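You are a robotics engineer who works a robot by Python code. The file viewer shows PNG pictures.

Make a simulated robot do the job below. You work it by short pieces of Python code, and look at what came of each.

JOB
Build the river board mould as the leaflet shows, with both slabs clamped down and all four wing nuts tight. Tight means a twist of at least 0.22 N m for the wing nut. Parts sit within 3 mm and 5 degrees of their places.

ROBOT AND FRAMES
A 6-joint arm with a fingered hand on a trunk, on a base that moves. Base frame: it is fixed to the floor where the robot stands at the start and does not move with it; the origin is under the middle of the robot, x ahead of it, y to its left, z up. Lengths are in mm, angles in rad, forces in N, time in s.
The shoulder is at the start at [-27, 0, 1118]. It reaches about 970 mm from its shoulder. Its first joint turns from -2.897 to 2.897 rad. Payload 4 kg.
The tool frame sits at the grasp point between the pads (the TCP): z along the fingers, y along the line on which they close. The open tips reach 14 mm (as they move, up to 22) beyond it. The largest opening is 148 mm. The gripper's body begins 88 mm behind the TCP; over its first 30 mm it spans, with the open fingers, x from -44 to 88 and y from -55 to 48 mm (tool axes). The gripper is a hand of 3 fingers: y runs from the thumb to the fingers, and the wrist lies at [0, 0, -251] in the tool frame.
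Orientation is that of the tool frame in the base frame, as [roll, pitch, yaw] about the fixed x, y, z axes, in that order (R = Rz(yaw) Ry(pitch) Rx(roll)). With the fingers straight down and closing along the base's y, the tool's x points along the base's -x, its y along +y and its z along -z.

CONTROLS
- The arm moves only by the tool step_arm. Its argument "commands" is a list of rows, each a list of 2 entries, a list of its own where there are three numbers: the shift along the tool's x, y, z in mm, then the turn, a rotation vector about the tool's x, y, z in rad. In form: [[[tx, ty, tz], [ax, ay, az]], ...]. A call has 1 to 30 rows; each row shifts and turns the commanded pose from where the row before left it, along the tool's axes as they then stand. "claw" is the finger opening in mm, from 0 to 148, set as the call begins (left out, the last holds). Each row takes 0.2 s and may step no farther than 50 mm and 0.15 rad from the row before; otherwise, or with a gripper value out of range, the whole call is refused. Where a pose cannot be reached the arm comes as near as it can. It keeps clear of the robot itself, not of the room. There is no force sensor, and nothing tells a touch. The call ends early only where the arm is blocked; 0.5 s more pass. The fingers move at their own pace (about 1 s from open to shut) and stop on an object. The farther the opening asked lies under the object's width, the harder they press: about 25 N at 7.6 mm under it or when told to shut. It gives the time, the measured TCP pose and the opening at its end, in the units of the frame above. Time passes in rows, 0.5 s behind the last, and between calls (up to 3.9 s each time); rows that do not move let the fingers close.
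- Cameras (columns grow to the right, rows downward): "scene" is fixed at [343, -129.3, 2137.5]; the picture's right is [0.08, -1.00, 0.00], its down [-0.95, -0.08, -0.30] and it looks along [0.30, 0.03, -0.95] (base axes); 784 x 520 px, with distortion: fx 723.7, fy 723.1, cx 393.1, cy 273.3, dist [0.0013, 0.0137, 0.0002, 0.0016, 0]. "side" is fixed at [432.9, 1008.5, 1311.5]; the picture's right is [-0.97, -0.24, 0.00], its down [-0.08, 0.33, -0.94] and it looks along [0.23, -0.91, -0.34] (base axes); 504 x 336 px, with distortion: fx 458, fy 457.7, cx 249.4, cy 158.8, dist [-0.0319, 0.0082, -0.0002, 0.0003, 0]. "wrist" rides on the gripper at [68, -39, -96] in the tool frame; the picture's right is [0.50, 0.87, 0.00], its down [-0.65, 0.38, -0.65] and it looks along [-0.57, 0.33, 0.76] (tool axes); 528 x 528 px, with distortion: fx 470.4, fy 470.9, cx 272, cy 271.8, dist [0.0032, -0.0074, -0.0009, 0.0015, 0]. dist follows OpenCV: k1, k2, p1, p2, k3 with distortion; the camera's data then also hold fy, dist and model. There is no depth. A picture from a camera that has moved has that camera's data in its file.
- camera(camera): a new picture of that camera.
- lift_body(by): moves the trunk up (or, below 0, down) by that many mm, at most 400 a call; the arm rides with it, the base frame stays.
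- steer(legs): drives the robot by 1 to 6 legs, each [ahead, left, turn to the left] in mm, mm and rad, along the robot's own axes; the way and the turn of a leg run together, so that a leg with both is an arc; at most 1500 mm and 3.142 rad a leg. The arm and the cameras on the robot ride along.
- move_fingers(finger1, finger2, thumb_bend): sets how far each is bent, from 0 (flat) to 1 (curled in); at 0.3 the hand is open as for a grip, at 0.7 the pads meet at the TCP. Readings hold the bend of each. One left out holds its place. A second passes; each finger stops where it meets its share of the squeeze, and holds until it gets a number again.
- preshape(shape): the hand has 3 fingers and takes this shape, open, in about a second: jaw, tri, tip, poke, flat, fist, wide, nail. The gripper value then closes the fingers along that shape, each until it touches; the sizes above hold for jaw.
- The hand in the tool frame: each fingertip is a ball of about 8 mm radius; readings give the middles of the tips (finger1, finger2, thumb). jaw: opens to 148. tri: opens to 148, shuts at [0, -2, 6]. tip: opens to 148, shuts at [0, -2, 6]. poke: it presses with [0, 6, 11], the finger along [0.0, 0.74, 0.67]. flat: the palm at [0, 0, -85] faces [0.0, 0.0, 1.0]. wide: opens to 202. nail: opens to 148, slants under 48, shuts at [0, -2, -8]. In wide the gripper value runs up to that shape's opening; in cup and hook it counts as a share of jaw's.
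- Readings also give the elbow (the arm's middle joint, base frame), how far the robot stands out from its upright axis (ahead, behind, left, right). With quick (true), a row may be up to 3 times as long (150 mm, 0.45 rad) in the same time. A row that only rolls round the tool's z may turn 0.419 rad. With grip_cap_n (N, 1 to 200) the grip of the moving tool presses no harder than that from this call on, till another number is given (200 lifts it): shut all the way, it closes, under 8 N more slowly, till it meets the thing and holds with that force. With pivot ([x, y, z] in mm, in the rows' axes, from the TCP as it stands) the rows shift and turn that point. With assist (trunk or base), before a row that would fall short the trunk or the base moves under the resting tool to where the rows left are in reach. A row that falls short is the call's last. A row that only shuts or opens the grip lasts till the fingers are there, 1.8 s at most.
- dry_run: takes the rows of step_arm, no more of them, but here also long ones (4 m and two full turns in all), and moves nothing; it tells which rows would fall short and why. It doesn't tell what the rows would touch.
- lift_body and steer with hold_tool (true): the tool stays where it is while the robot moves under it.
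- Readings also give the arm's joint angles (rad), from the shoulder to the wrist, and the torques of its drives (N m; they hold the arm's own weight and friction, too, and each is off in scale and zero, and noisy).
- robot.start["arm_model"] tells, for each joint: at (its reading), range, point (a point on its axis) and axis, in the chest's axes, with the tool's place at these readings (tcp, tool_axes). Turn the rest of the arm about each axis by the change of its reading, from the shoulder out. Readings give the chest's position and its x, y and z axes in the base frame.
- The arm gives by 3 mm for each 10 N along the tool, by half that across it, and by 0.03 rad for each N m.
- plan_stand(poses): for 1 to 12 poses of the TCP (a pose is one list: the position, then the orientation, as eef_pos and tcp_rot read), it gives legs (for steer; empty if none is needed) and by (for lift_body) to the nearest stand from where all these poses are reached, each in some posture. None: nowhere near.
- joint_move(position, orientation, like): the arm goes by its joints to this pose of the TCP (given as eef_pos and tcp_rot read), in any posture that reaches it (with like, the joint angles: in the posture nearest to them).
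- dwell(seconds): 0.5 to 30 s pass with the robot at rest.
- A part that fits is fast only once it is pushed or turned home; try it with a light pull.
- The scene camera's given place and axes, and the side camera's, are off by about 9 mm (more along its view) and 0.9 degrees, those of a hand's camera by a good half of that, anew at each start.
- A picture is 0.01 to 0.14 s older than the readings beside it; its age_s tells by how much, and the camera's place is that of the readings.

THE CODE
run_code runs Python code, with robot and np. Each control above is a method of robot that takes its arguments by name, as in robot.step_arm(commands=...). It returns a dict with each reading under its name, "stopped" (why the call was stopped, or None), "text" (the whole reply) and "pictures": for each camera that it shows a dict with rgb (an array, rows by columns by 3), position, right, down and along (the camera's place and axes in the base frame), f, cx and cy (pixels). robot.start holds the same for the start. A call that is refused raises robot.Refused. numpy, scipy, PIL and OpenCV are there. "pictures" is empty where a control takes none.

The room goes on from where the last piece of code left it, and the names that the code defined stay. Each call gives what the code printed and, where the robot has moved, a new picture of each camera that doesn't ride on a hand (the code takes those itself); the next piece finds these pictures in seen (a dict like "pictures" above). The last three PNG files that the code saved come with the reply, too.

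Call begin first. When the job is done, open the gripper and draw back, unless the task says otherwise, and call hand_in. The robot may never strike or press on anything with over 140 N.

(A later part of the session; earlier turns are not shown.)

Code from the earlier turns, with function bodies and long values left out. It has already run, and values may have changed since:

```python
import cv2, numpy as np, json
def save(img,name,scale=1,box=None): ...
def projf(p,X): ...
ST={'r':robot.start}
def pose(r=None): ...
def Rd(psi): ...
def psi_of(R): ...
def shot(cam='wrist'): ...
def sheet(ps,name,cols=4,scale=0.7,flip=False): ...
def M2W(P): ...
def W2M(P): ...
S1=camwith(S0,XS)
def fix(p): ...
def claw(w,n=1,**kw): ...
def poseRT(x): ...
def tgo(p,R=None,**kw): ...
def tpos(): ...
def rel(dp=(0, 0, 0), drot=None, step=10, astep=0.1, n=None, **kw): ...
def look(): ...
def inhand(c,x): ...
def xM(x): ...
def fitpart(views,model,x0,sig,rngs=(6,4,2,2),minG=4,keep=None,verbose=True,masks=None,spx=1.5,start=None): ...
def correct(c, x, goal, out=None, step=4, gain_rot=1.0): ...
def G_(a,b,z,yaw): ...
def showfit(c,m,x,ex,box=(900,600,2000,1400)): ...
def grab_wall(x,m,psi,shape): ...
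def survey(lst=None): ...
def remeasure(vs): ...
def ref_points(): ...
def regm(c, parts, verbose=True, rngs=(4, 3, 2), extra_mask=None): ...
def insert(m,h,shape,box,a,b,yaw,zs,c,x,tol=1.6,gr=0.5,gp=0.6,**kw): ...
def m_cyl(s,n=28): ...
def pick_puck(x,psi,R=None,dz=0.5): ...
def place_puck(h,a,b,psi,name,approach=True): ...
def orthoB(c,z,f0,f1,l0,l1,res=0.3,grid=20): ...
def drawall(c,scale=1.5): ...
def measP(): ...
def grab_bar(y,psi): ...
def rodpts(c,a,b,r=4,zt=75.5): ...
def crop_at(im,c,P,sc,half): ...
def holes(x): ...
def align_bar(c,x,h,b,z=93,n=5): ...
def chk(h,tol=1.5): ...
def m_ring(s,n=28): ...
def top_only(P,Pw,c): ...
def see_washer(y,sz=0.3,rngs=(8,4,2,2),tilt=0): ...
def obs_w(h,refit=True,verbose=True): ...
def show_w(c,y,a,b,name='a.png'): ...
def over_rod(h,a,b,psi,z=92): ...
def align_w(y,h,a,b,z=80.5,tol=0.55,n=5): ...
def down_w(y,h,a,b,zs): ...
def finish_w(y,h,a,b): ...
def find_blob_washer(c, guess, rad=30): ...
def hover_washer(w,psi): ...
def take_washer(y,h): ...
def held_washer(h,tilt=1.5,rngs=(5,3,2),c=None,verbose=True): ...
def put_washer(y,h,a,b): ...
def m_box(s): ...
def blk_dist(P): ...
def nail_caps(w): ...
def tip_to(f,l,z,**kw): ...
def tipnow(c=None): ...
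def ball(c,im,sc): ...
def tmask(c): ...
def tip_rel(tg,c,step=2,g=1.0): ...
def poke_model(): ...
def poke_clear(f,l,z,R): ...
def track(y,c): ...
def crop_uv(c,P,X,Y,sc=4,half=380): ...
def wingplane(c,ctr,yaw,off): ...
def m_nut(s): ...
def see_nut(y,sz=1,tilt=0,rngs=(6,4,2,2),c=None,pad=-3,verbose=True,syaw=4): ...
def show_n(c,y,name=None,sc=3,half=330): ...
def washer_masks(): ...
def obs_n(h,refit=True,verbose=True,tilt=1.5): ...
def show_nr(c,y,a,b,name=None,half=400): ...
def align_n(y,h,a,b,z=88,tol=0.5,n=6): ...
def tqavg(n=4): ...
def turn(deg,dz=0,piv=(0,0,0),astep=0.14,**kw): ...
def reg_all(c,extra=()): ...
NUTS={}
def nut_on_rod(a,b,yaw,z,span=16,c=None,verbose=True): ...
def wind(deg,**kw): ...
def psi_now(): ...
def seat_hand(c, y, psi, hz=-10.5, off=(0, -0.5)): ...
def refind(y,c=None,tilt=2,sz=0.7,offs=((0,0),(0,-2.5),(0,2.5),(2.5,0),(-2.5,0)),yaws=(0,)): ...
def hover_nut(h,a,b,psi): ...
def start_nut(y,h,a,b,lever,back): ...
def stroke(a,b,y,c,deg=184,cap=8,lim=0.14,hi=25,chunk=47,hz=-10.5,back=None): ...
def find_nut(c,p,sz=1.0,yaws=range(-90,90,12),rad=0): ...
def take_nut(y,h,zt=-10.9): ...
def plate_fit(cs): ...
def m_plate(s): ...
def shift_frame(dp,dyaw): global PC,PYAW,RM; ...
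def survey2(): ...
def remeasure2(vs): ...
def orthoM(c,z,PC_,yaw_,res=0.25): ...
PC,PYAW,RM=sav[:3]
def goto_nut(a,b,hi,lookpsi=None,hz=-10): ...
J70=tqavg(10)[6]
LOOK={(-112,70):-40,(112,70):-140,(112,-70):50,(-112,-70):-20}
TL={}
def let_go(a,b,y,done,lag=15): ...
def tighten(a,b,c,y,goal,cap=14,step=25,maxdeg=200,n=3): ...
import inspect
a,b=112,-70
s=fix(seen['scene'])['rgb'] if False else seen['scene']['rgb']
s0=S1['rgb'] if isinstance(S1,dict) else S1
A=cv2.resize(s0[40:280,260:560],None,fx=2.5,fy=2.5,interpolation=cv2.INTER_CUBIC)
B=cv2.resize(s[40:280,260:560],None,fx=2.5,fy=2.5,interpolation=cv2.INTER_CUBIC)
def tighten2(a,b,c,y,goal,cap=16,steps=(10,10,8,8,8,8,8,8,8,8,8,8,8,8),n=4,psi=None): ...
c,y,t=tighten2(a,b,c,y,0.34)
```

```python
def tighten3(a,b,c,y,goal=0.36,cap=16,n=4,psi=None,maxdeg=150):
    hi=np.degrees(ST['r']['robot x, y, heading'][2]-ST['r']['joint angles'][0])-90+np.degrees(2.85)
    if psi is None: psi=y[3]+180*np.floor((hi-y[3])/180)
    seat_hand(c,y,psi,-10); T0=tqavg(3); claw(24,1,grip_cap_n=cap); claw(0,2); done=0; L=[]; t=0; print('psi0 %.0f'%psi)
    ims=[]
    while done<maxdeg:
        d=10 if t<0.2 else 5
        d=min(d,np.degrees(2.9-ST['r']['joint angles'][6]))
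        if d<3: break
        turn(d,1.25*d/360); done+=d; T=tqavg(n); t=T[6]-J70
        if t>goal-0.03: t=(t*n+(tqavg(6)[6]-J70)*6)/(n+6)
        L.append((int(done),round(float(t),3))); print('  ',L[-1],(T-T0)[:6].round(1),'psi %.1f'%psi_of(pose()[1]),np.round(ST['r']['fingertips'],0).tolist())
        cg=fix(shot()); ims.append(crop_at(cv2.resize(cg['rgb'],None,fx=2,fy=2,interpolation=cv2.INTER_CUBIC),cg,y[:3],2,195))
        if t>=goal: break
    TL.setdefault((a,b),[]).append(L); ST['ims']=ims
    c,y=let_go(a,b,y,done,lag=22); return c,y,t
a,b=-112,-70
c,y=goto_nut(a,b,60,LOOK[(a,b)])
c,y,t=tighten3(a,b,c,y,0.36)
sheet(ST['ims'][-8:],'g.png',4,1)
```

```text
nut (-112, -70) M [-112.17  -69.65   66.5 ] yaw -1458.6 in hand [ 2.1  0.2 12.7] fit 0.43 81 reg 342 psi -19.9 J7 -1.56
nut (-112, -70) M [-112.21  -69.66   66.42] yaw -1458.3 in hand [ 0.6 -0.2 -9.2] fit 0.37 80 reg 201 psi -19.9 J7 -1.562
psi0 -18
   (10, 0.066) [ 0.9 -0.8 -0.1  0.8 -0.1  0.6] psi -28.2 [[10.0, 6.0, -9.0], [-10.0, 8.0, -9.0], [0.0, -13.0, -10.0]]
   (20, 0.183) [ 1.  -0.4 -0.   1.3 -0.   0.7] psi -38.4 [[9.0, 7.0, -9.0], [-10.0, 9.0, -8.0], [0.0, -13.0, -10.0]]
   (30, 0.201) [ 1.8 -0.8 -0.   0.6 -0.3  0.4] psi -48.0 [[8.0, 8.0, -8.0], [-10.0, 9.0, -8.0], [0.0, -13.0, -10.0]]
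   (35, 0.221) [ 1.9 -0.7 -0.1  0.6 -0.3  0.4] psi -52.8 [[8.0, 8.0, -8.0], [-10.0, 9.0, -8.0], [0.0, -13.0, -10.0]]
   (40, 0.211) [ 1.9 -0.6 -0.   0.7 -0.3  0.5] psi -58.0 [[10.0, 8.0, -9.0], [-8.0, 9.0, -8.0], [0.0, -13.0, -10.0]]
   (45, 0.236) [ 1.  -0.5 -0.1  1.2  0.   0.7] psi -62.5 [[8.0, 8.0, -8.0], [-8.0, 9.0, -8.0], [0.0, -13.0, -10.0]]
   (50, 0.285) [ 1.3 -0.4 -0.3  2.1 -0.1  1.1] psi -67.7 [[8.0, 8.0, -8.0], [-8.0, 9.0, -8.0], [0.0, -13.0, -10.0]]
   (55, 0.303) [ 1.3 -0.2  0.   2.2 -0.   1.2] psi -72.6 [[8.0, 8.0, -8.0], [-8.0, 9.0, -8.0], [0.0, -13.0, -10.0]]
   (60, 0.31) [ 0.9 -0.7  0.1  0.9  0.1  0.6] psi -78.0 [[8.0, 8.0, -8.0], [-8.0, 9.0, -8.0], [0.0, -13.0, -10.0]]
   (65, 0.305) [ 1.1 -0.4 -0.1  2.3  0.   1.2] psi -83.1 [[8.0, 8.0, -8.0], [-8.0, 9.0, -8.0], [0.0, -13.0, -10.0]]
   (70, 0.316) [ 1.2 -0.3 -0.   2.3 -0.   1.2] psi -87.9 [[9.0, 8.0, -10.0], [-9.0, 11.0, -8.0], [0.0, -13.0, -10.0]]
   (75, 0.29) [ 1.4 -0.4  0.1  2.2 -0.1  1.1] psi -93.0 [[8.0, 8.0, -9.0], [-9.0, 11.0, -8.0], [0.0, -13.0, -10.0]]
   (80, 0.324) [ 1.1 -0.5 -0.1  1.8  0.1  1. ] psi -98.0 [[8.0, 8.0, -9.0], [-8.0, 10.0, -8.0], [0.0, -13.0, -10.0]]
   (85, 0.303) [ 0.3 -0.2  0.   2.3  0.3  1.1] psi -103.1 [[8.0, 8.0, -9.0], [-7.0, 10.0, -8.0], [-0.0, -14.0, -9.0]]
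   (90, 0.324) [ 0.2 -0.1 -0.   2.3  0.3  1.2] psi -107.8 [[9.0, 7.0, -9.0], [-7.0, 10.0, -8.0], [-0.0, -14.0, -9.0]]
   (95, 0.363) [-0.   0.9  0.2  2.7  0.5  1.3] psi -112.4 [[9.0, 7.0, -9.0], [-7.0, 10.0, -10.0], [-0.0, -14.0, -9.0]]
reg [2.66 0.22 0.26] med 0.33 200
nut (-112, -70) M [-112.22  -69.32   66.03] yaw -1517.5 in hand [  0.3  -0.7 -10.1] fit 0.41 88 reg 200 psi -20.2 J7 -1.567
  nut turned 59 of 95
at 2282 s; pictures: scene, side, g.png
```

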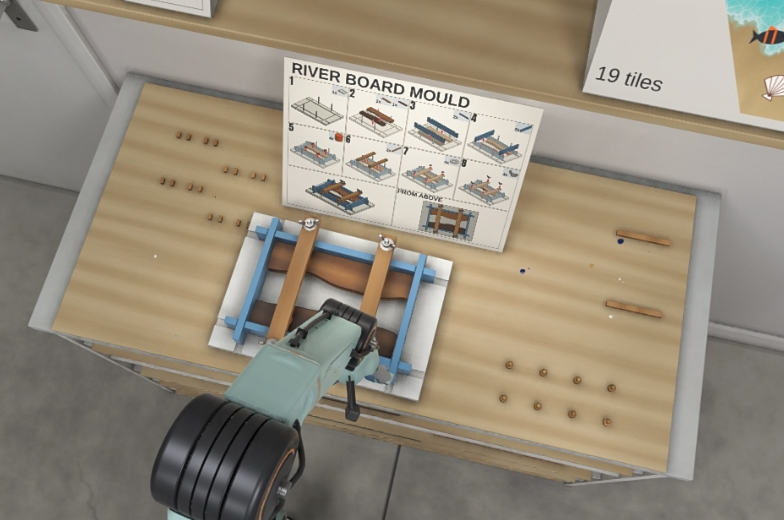

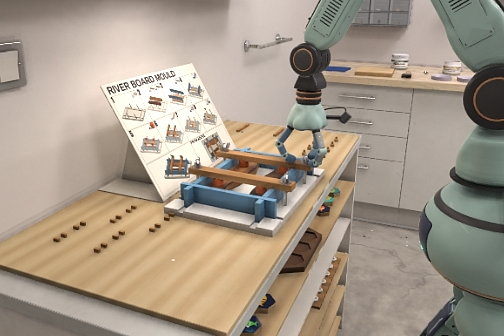

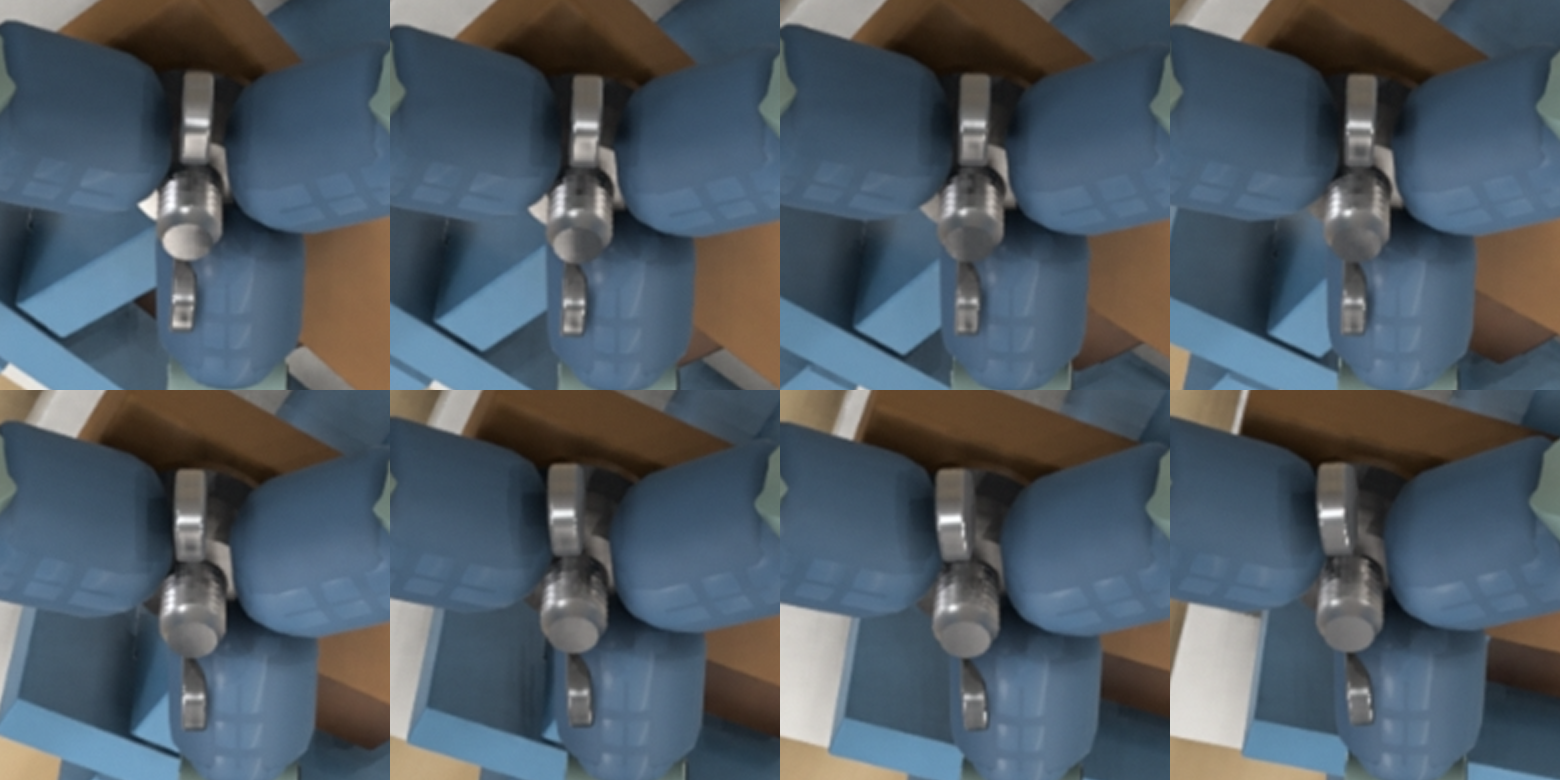

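```python
c,y,t=tighten3(a,b,c,y,0.48,cap=18,maxdeg=70)
sheet(ST['ims'][-8:],'g.png',4,1)
```

```text
psi0 -77
   (10, 0.076) [ 0.6 -0.6 -0.2  0.8 -0.1  0.6] psi -87.1 [[10.0, 5.0, -8.0], [-9.0, 8.0, -9.0], [-1.0, -14.0, -9.0]]
   (20, 0.108) [ 0.8  0.4 -0.1  1.5 -0.1  0.6] psi -97.2 [[9.0, 6.0, -8.0], [-10.0, 8.0, -10.0], [-1.0, -14.0, -9.0]]
   (30, 0.328) [ 1.   0.6 -0.2  1.8  0.   0.8] psi -106.6 [[8.0, 6.0, -8.0], [-8.0, 9.0, -9.0], [-0.0, -15.0, -9.0]]
   (35, 0.343) [ 1.5  0.7 -0.2  2.5  0.   1. ] psi -111.6 [[8.0, 6.0, -8.0], [-8.0, 9.0, -9.0], [-0.0, -15.0, -9.0]]
   (40, 0.395) [ 1.2  1.  -0.2  2.6  0.1  1.1] psi -116.5 [[8.0, 6.0, -8.0], [-8.0, 9.0, -9.0], [-0.0, -15.0, -9.0]]
   (45, 0.385) [1.1 1.  0.  2.6 0.1 1.2] psi -121.4 [[8.0, 6.0, -8.0], [-8.0, 9.0, -9.0], [-0.0, -15.0, -9.0]]
   (50, 0.415) [ 1.3  0.8 -0.3  2.5  0.   1.1] psi -126.7 [[8.0, 6.0, -8.0], [-9.0, 10.0, -8.0], [-0.0, -15.0, -9.0]]
   (55, 0.423) [ 1.4  0.6 -0.3  2.   0.   0.9] psi -131.8 [[7.0, 7.0, -8.0], [-8.0, 10.0, -9.0], [-0.0, -15.0, -9.0]]
   (60, 0.433) [ 1.1  1.  -0.1  2.9  0.2  1.3] psi -136.5 [[7.0, 5.0, -8.0], [-7.0, 11.0, -10.0], [-0.0, -15.0, -9.0]]
   (65, 0.443) [ 0.6  0.8 -0.2  2.3  0.3  0.8] psi -141.3 [[7.0, 4.0, -9.0], [-6.0, 10.0, -10.0], [-0.0, -16.0, -8.0]]
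   (70, 0.516) [-0.3 -0.5 -0.3  1.4  0.6  0.6] psi -146.4 [[7.0, 4.0, -8.0], [-5.0, 11.0, -12.0], [-0.0, -16.0, -8.0]]
nut (-112, -70) M [-112.09  -69.79   66.79] yaw -1570.5 in hand [ -2.8  -0.8 -10.7] fit 0.63 35 reg 108 psi -19.6 J7 -1.569
  nut turned 53 of 70
at 2325 s; pictures: scene, side, g.png
```

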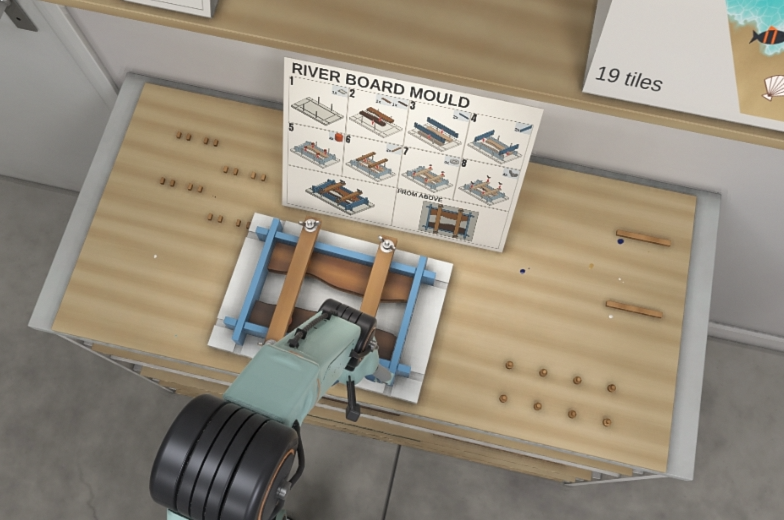

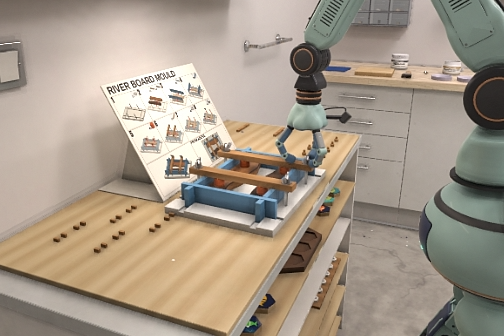

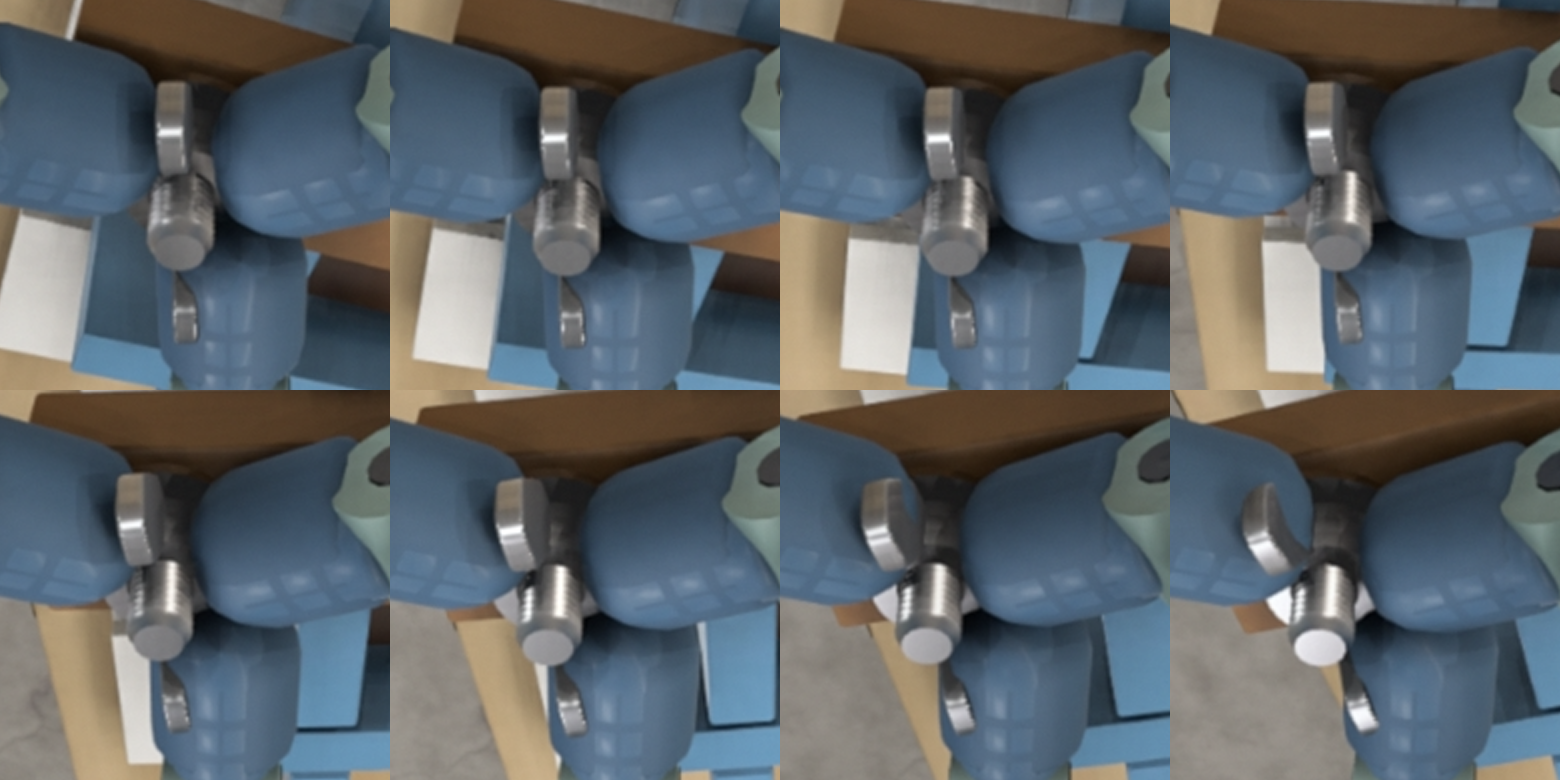

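```python
c=look(); save(c['rgb'],'w.png')
```

```text
at 2326 s; pictures: scene, side, w.png
```

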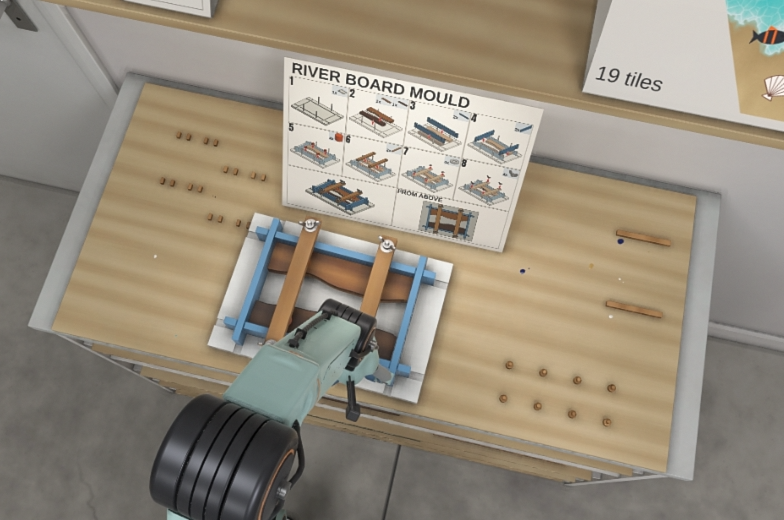

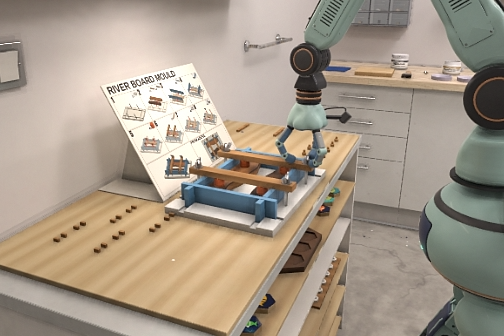

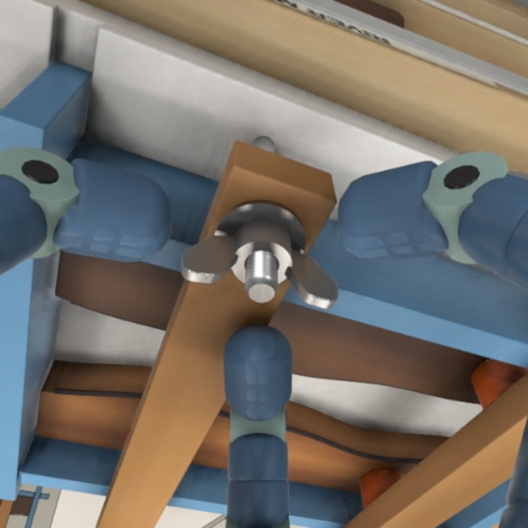

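```python
rel((0,0,30),step=8); tgo(np.r_[tpos()[:2],1005],step=20)
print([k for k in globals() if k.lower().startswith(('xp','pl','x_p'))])
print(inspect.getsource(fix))
sc=robot.camera(camera='scene')['pictures']['scene']
print(S1.keys(), PC, PYAW)
```

```text
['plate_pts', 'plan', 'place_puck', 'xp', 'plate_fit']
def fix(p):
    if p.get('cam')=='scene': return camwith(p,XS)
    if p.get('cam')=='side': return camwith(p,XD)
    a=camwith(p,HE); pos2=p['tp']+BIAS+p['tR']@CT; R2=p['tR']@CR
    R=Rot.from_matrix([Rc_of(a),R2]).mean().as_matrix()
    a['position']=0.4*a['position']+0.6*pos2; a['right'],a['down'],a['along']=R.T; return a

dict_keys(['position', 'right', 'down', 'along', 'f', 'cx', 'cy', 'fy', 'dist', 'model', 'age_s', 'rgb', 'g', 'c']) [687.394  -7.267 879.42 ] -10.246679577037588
at 2328 s; pictures: scene, side
```

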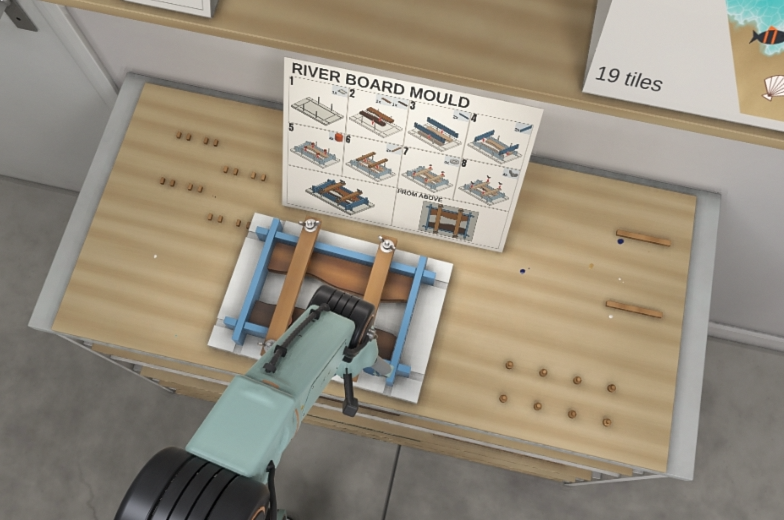

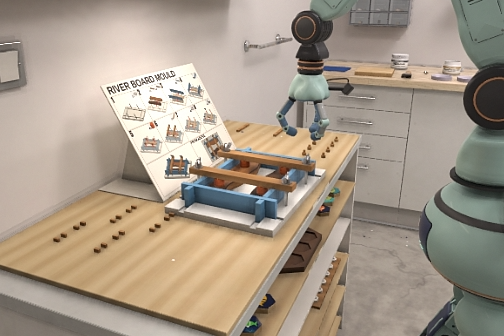

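```python
Pw,Tw,Nw,lay=ref_points(); Pm=np.array([W2M(p) for p in Pw]); print(Pm[lay==0].min(0),Pm[lay==0].max(0))
```

```text
[-130. -190.    0.] [130. 190.   0.]
at 2328 s; pictures: none, as the robot has not moved
```

```python
def plate_scene(c,x0=None,hide=()):
    x0=np.r_[PC,PYAW,0,0,260,380] if x0 is None else x0
    mk=np.zeros(c['rgb'].shape[:2],bool)
    for (u0,v0,u1,v1) in hide: mk[v0:v1,u0:u1]=True
    y=fitpart([c],m_plate,x0,[10,10,0,3,0,0,0,0],rngs=(5,4,3,2),masks=[mk],minG=6,verbose=False); return y,ST['fit']
sc=fix(shot('scene'))
y0,f0=plate_scene(S1); y1,f1=plate_scene(sc,hide=[(225,290,395,420)])
print(y0.round(2),f0); print(y1.round(2),f1); print((y1-y0)[:4].round(2))
def drawplate(c,y):
    im=cv2.resize(c['rgb'],None,fx=3,fy=3,interpolation=cv2.INTER_CUBIC).copy(); t,R=poseRT(y)
    P=np.array([[130,190,0],[130,-190,0],[-130,-190,0],[-130,190,0]],float)@R.T+t; uv=projf(c,P)*3+1
    cv2.polylines(im,[np.int32(uv*16)],True,(255,0,0),1,cv2.LINE_AA,4); return im[570:1260,590:1390]
save(np.hstack([drawplate(S1,y0),drawplate(sc,y1)]),'pl.png')
```

```text
[688.57  -7.71 879.42 -10.13   0.     0.   260.   380.  ] (np.float64(0.07256863687047461), 423)
[682.64  -6.63 879.42 -11.06   0.     0.   260.   380.  ] (np.float64(0.0830536401289333), 311)
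[-5.93  1.08  0.   -0.93]
at 2328 s; pictures: pl.png
```

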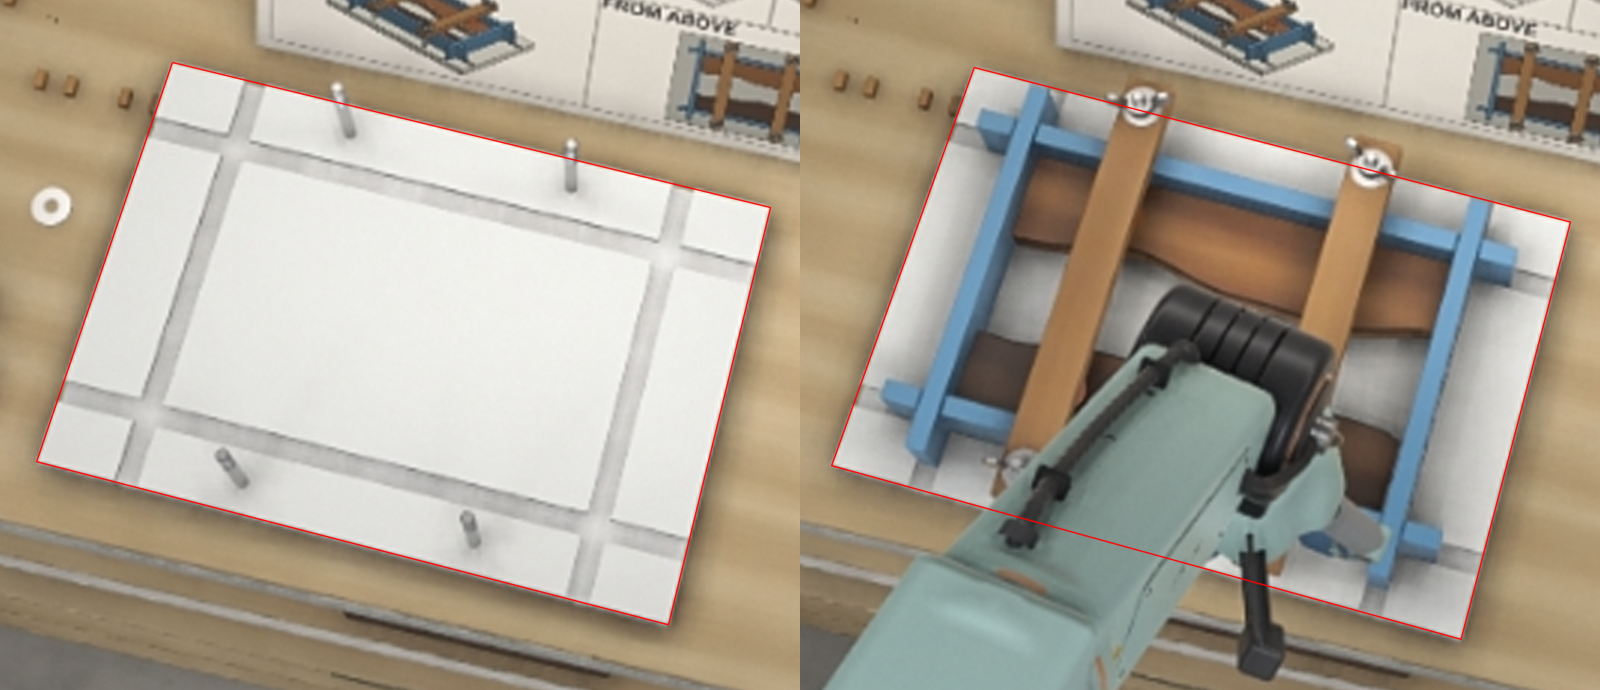

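```python
PL0=y0.copy()
shift_frame(y1[:3]-PC,y1[3]-PYAW); print(PC,PYAW)
a,b=-112,-70
yy=NUTS[(a,b)]; yy[:3]=M2W([a,b,66.2]); yy[3]=-1517.5-0.8-35
tgo(np.r_[yy[:2],1005],Rd(-20),step=20); tgo(yy[:3]+[0,0,14],Rd(-20),step=12)
c,y,h=nut_on_rod(a,b,yy[3],66.2,span=24)
print('turned in last stroke',-1518.3-y[3]); 
save(c['rgb'],'w.png')
```

```text
[682.641  -6.631 879.42 ] -11.06010072835152
nut (-112, -70) M [-112.09  -69.69   66.22] yaw -1535.8 in hand [-0.9  0.1 14.1] fit 0.30 88 reg 351 psi -20.0 J7 -1.557
turned in last stroke 17.52414397584539
at 2330 s; pictures: scene, side, w.png
```

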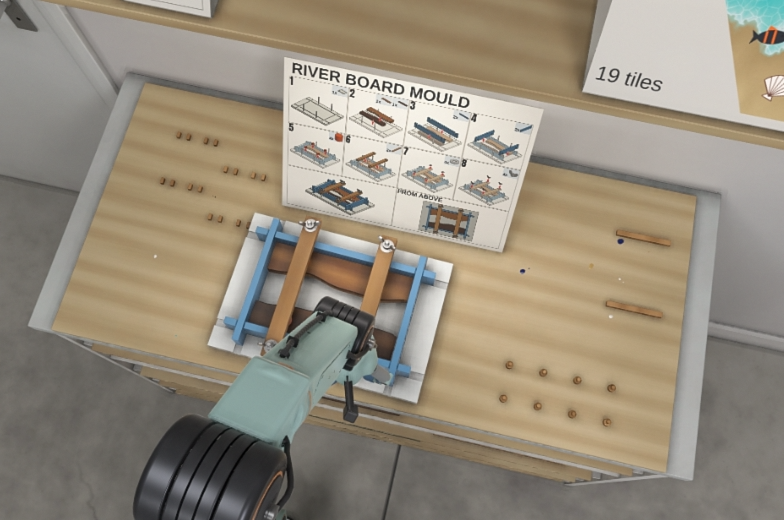

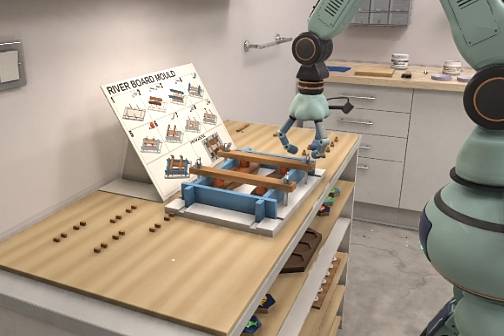

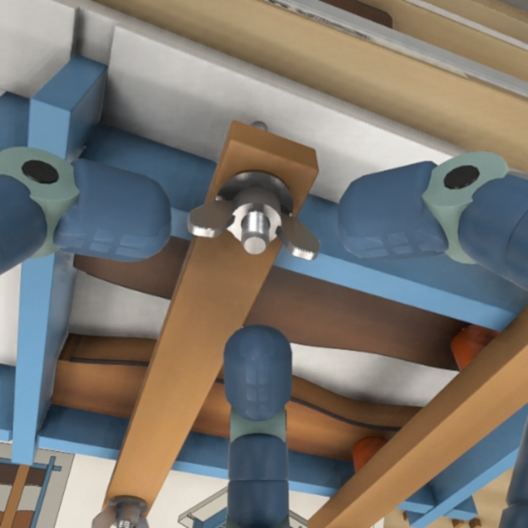

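```python
def track():
    sc=fix(shot('scene')); return sc
def quick(a,b,c,y,goal=0.48,cap=18,n=2,psi=None,maxdeg=40,first=16,step=7,off=(0,-0.5),lag=24):
    hi=np.degrees(ST['r']['robot x, y, heading'][2]-ST['r']['joint angles'][0])-90+np.degrees(2.85)
    if psi is None: psi=y[3]+180*np.floor((hi-y[3])/180)
    seat_hand(c,y,psi,-10,off); T0=tqavg(2); claw(24,1,grip_cap_n=cap); claw(0,2); done=0; L=[]; t=0; print('psi0 %.0f'%psi)
    ims=[]
    while done<maxdeg:
        d=first if done==0 else (step if t>0.25 else 10)
        d=min(d,np.degrees(2.9-ST['r']['joint angles'][6]))
        if d<3: break
        turn(d,1.25*d/360); done+=d; T=(np.array(ST['r']['joint torques'])+tqavg(n-1)*(n-1))/n; t=T[6]-J70
        L.append((int(done),round(float(t),3))); print('  ',L[-1],(T-T0)[:6].round(1),'psi %.1f'%psi_of(pose()[1]),np.round(ST['r']['fingertips'],0).tolist())
        cg=fix(shot()); ims.append(crop_at(cv2.resize(cg['rgb'],None,fx=2,fy=2,interpolation=cv2.INTER_CUBIC),cg,y[:3],2,195))
        if t>=goal: break
    TL.setdefault((a,b),[]).append(L); ST['ims']=ims
    turn(-12); claw(46,2); wind(psi_now()-LOOK[(a,b)]); yaw0=y[3]
    rel((0,0,22),step=8)
    c,y,h=nut_on_rod(a,b,yaw0-max(done-lag-8,0),66.2,span=24); print('  nut turned %.0f of %.0f'%(yaw0-y[3],done),'reg',ST['reg'][0].round(1)); return c,y,t
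def down_on(a,b,c,y,hz=-10):
    h=inhand(c,y); rel(pose()[1]@(h[0]-[0,-0.5,hz]),step=5); c,y,h=nut_on_rod(a,b,y[3],W2M(y[:3])[2],span=0); return c,y
c,y=down_on(a,b,c,y)
c,y,t=quick(a,b,c,y)
sheet(ST['ims'][-8:],'g.png',4,1)
```

```text
nut (-112, -70) M [-112.15  -69.8    66.13] yaw -1536.0 in hand [  0.4  -0.5 -10.1] fit 0.40 89 reg 199 psi -20.0 J7 -1.559
psi0 -96
   (16, 0.093) [-1.2  1.2  0.1  2.1  0.4  0.9] psi -111.8 [[10.0, 5.0, -9.0], [-9.0, 8.0, -9.0], [1.0, -14.0, -9.0]]
   (26, 0.238) [-0.6  1.2 -0.3  2.   0.5  0.9] psi -121.7 [[12.0, 3.0, -8.0], [-8.0, 9.0, -10.0], [1.0, -14.0, -9.0]]
   (36, 0.423) [ 0.1  0.7 -0.1  1.9  0.6  0.8] psi -131.2 [[9.0, 4.0, -9.0], [-6.0, 10.0, -9.0], [0.0, -15.0, -8.0]]
   (43, 0.503) [-0.5  2.3 -0.2  3.6  0.6  1.5] psi -137.8 [[10.0, 3.0, -10.0], [-5.0, 11.0, -10.0], [0.0, -15.0, -8.0]]
nut (-112, -70) M [-112.09  -69.73   66.33] yaw -1535.9 in hand [ 0.3  0.3 12.6] fit 0.34 87 reg 344 psi -20.0 J7 -1.564
  nut turned -0 of 43 reg [-0.6  0.1 -0.1]
at 2347 s; pictures: scene, side, g.png
```

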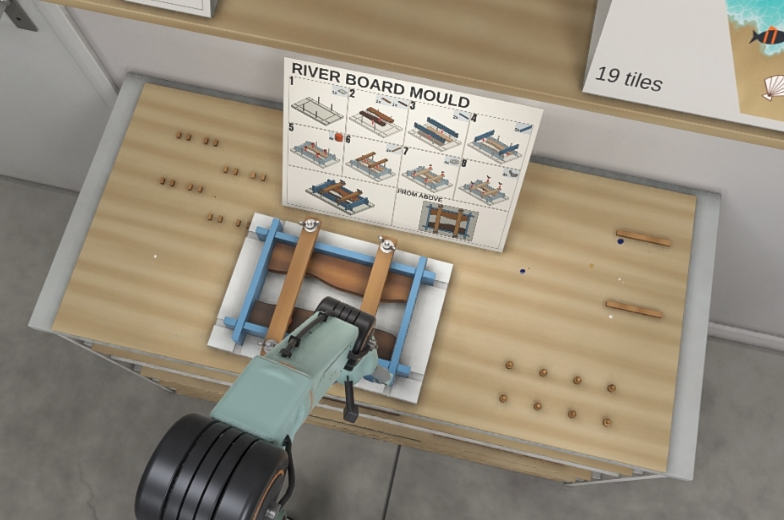

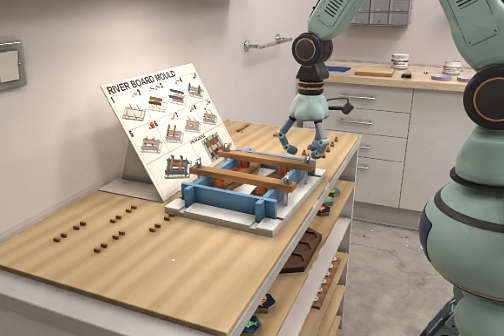

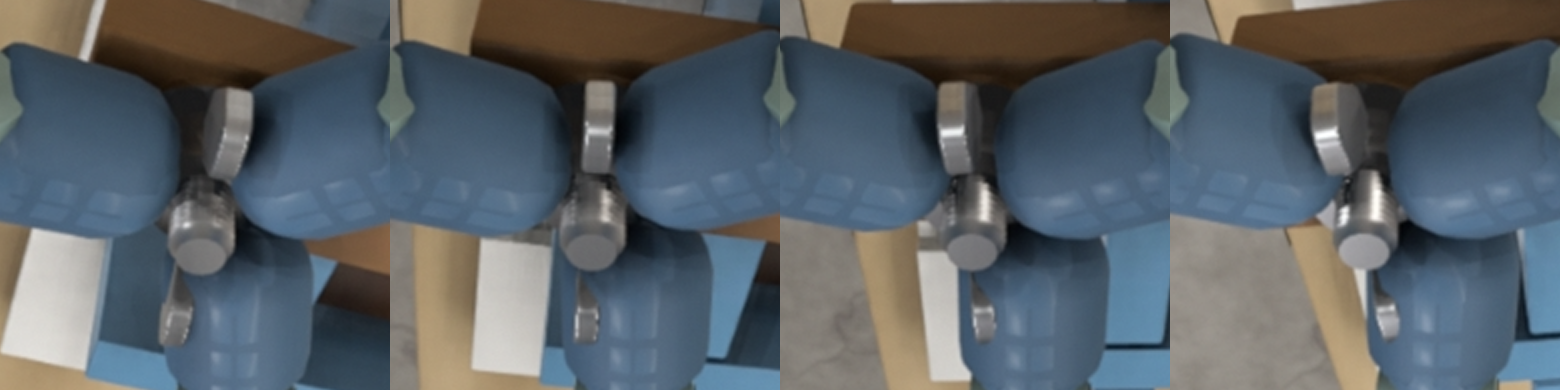

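```python
a,b=112,70
c,y=goto_nut(a,b,60,LOOK[(a,b)])
c,y,t=quick(a,b,c,y,goal=0.30,maxdeg=110,cap=18)
sheet(ST['ims'][-8:],'g.png',4,1)
```

```text
nut (112, 70) M [112.12  69.99  66.34] yaw -1163.8 in hand [ 0.  -0.9 12.9] fit 0.39 85 reg 165 psi -139.8 J7 0.846
nut (112, 70) M [112.02  70.1   66.35] yaw -1163.6 in hand [ -0.6  -0.4 -10.6] fit 0.36 73 reg 112 psi -139.8 J7 0.846
psi0 -84
   (16, -0.017) [ 0.7 -3.  -0.3 -0.3 -0.2  0.6] psi -99.8 [[11.0, 7.0, -9.0], [-10.0, 7.0, -9.0], [-0.0, -13.0, -8.0]]
   (26, 0.058) [ 0.3 -2.6 -0.4 -0.4 -0.1  0.6] psi -109.8 [[11.0, 7.0, -9.0], [-10.0, 7.0, -9.0], [-0.0, -13.0, -8.0]]
   (36, 0.058) [ 0.4 -1.3 -0.1 -0.1 -0.1  0.6] psi -119.4 [[11.0, 6.0, -9.0], [-10.0, 7.0, -9.0], [-0.0, -13.0, -8.0]]
   (46, 0.058) [ 0.2 -2.1 -0.4 -0.4  0.   0.4] psi -129.6 [[11.0, 6.0, -9.0], [-12.0, 6.0, -10.0], [0.0, -14.0, -9.0]]
   (56, 0.093) [ 0.6 -2.6 -0.2 -0.6 -0.   0.6] psi -139.3 [[11.0, 6.0, -9.0], [-12.0, 6.0, -10.0], [0.0, -14.0, -9.0]]
   (66, 0.068) [ 0.3 -2.4 -0.3 -0.7  0.   0.7] psi -149.7 [[11.0, 6.0, -9.0], [-10.0, 6.0, -8.0], [0.0, -14.0, -9.0]]
   (76, 0.103) [-1.6 -5.3 -0.2 -2.5  0.5 -0. ] psi -159.6 [[11.0, 5.0, -9.0], [-12.0, 5.0, -9.0], [0.0, -14.0, -9.0]]
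   (86, 0.068) [-1.6 -5.2 -0.  -2.5  0.7 -0.2] psi -169.7 [[11.0, 5.0, -9.0], [-12.0, 5.0, -9.0], [0.0, -14.0, -9.0]]
   (96, 0.113) [-1.9 -5.  -0.1 -2.8  0.7 -0.1] psi -179.4 [[11.0, 5.0, -9.0], [-12.0, 5.0, -9.0], [0.0, -14.0, -9.0]]
   (106, 0.053) [-1.5 -5.  -0.1 -2.9  0.6 -0.2] psi 170.8 [[11.0, 5.0, -9.0], [-12.0, 5.0, -9.0], [0.0, -14.0, -9.0]]
   (116, 0.093) [-1.7 -5.1 -0.2 -2.8  0.6 -0.2] psi 160.7 [[11.0, 5.0, -9.0], [-12.0, 5.0, -9.0], [0.0, -14.0, -9.0]]
nut (112, 70) M [112.15  70.08  66.02] yaw -1274.4 in hand [-0.2 -0.5 12.2] fit 0.35 91 reg 168 psi -139.6 J7 0.841
  nut turned 111 of 116 reg [ 1.  -0.1 -0.1]
at 2383 s; pictures: scene, side, g.png
```

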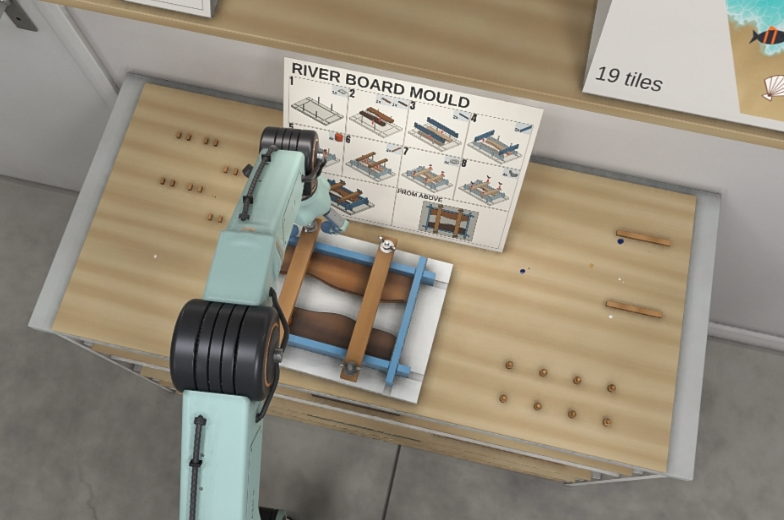

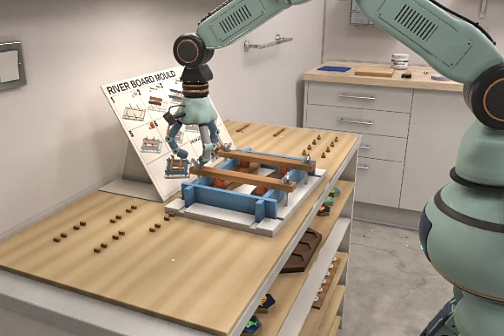

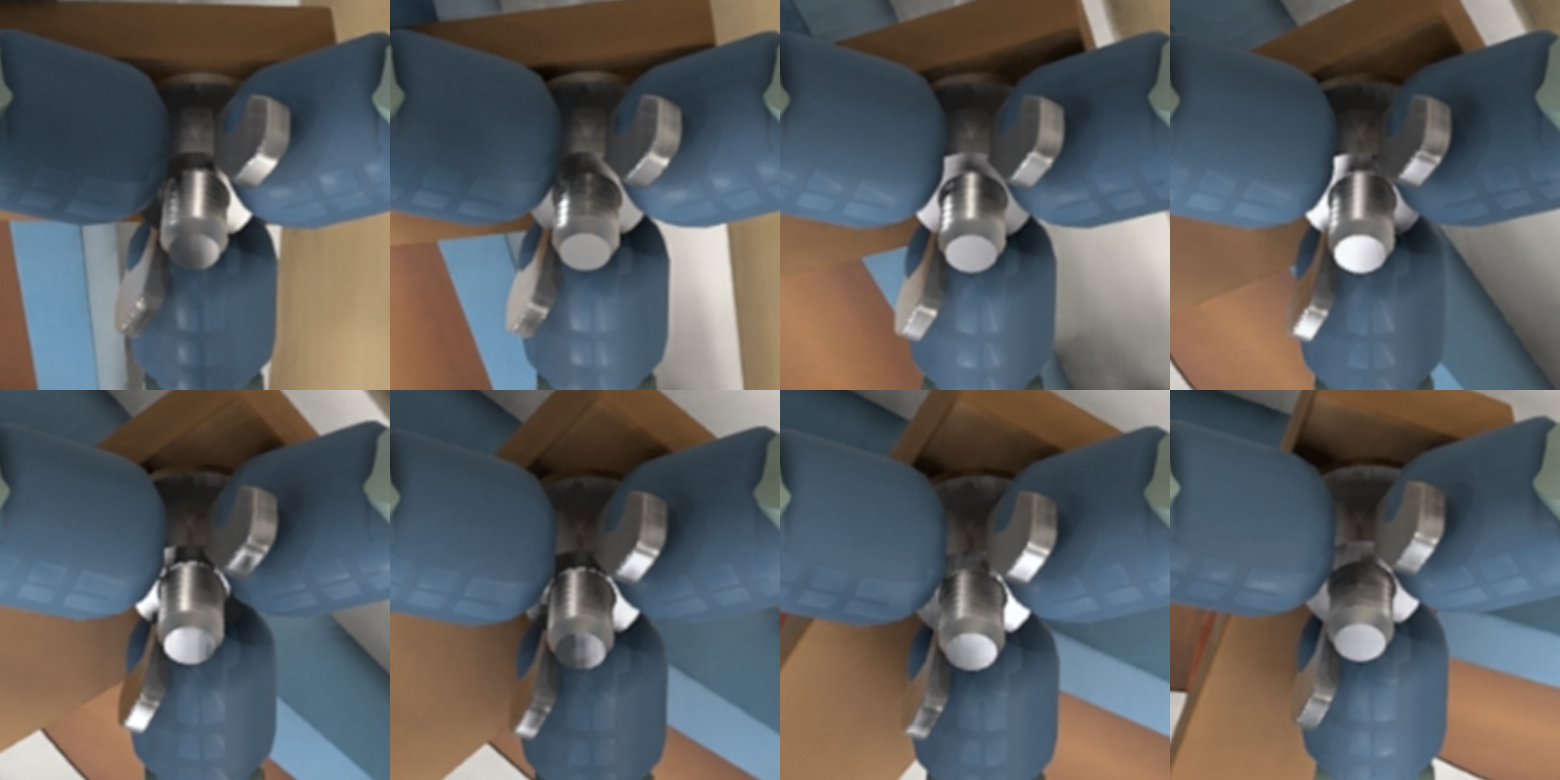

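```python
c,y=down_on(a,b,c,y)
c,y,t=quick(a,b,c,y,goal=0.30,maxdeg=150,cap=18)
sheet(ST['ims'][-8:],'g.png',4,1)
```

```text
nut (112, 70) M [112.04  70.13  66.15] yaw -1274.4 in hand [ 0.2 -0.1 -9.9] fit 0.42 92 reg 121 psi -139.6 J7 0.841
psi0 -14
   (16, 0.123) [ 0.  -1.2  0.1  0.  -0.   0.8] psi -30.5 [[12.0, 7.0, -10.0], [-10.0, 8.0, -8.0], [-1.0, -13.0, -9.0]]
   (26, 0.118) [ 0.1 -0.9 -0.2 -0.1 -0.   0.8] psi -40.4 [[12.0, 6.0, -10.0], [-10.0, 7.0, -8.0], [0.0, -14.0, -8.0]]
   (36, 0.088) [-0.1 -1.   0.3  0.3  0.   0.9] psi -50.5 [[12.0, 6.0, -10.0], [-10.0, 7.0, -8.0], [0.0, -14.0, -8.0]]
   (46, 0.093) [ 0.1  0.9 -0.1  1.7  0.   1.2] psi -60.6 [[12.0, 6.0, -10.0], [-9.0, 7.0, -9.0], [0.0, -14.0, -8.0]]
   (56, 0.133) [ 0.1 -0.7  0.1  1.3  0.1  1.3] psi -70.5 [[12.0, 6.0, -10.0], [-9.0, 8.0, -8.0], [0.0, -14.0, -8.0]]
   (66, 0.098) [-0.   0.5  0.   1.5  0.   1.2] psi -80.2 [[12.0, 6.0, -10.0], [-9.0, 8.0, -8.0], [0.0, -14.0, -8.0]]
   (76, 0.188) [-1.4 -0.2  0.4  0.7  0.5  0.8] psi -90.1 [[12.0, 4.0, -10.0], [-9.0, 8.0, -8.0], [0.0, -14.0, -8.0]]
   (86, 0.133) [-1.4  0.   0.1  0.6  0.6  0.6] psi -100.3 [[12.0, 4.0, -10.0], [-9.0, 8.0, -8.0], [0.0, -14.0, -9.0]]
   (96, 0.148) [-1.5 -1.7  0.1 -0.2  0.5  0.7] psi -110.3 [[12.0, 4.0, -10.0], [-9.0, 8.0, -8.0], [0.0, -14.0, -9.0]]
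   (106, 0.148) [-1.3 -1.3  0.1  0.1  0.6  0.7] psi -120.1 [[12.0, 4.0, -10.0], [-9.0, 8.0, -8.0], [0.0, -14.0, -9.0]]
   (116, 0.168) [-1.7 -1.9  0.1 -0.5  0.7  0.1] psi -130.2 [[12.0, 4.0, -10.0], [-9.0, 8.0, -8.0], [0.0, -14.0, -9.0]]
   (126, 0.358) [-1.3 -1.7  0.5 -0.9  0.7  0.1] psi -140.0 [[13.0, 2.0, -10.0], [-7.0, 10.0, -9.0], [0.0, -14.0, -9.0]]
nut (112, 70) M [112.06  70.06  65.87] yaw -1371.0 in hand [-0.4 -0.1 11.9] fit 0.34 72 reg 172 psi -140.0 J7 0.85
  nut turned 97 of 126 reg [ 0.8 -0.  -0.3]
at 2410 s; pictures: scene, side, g.png
```

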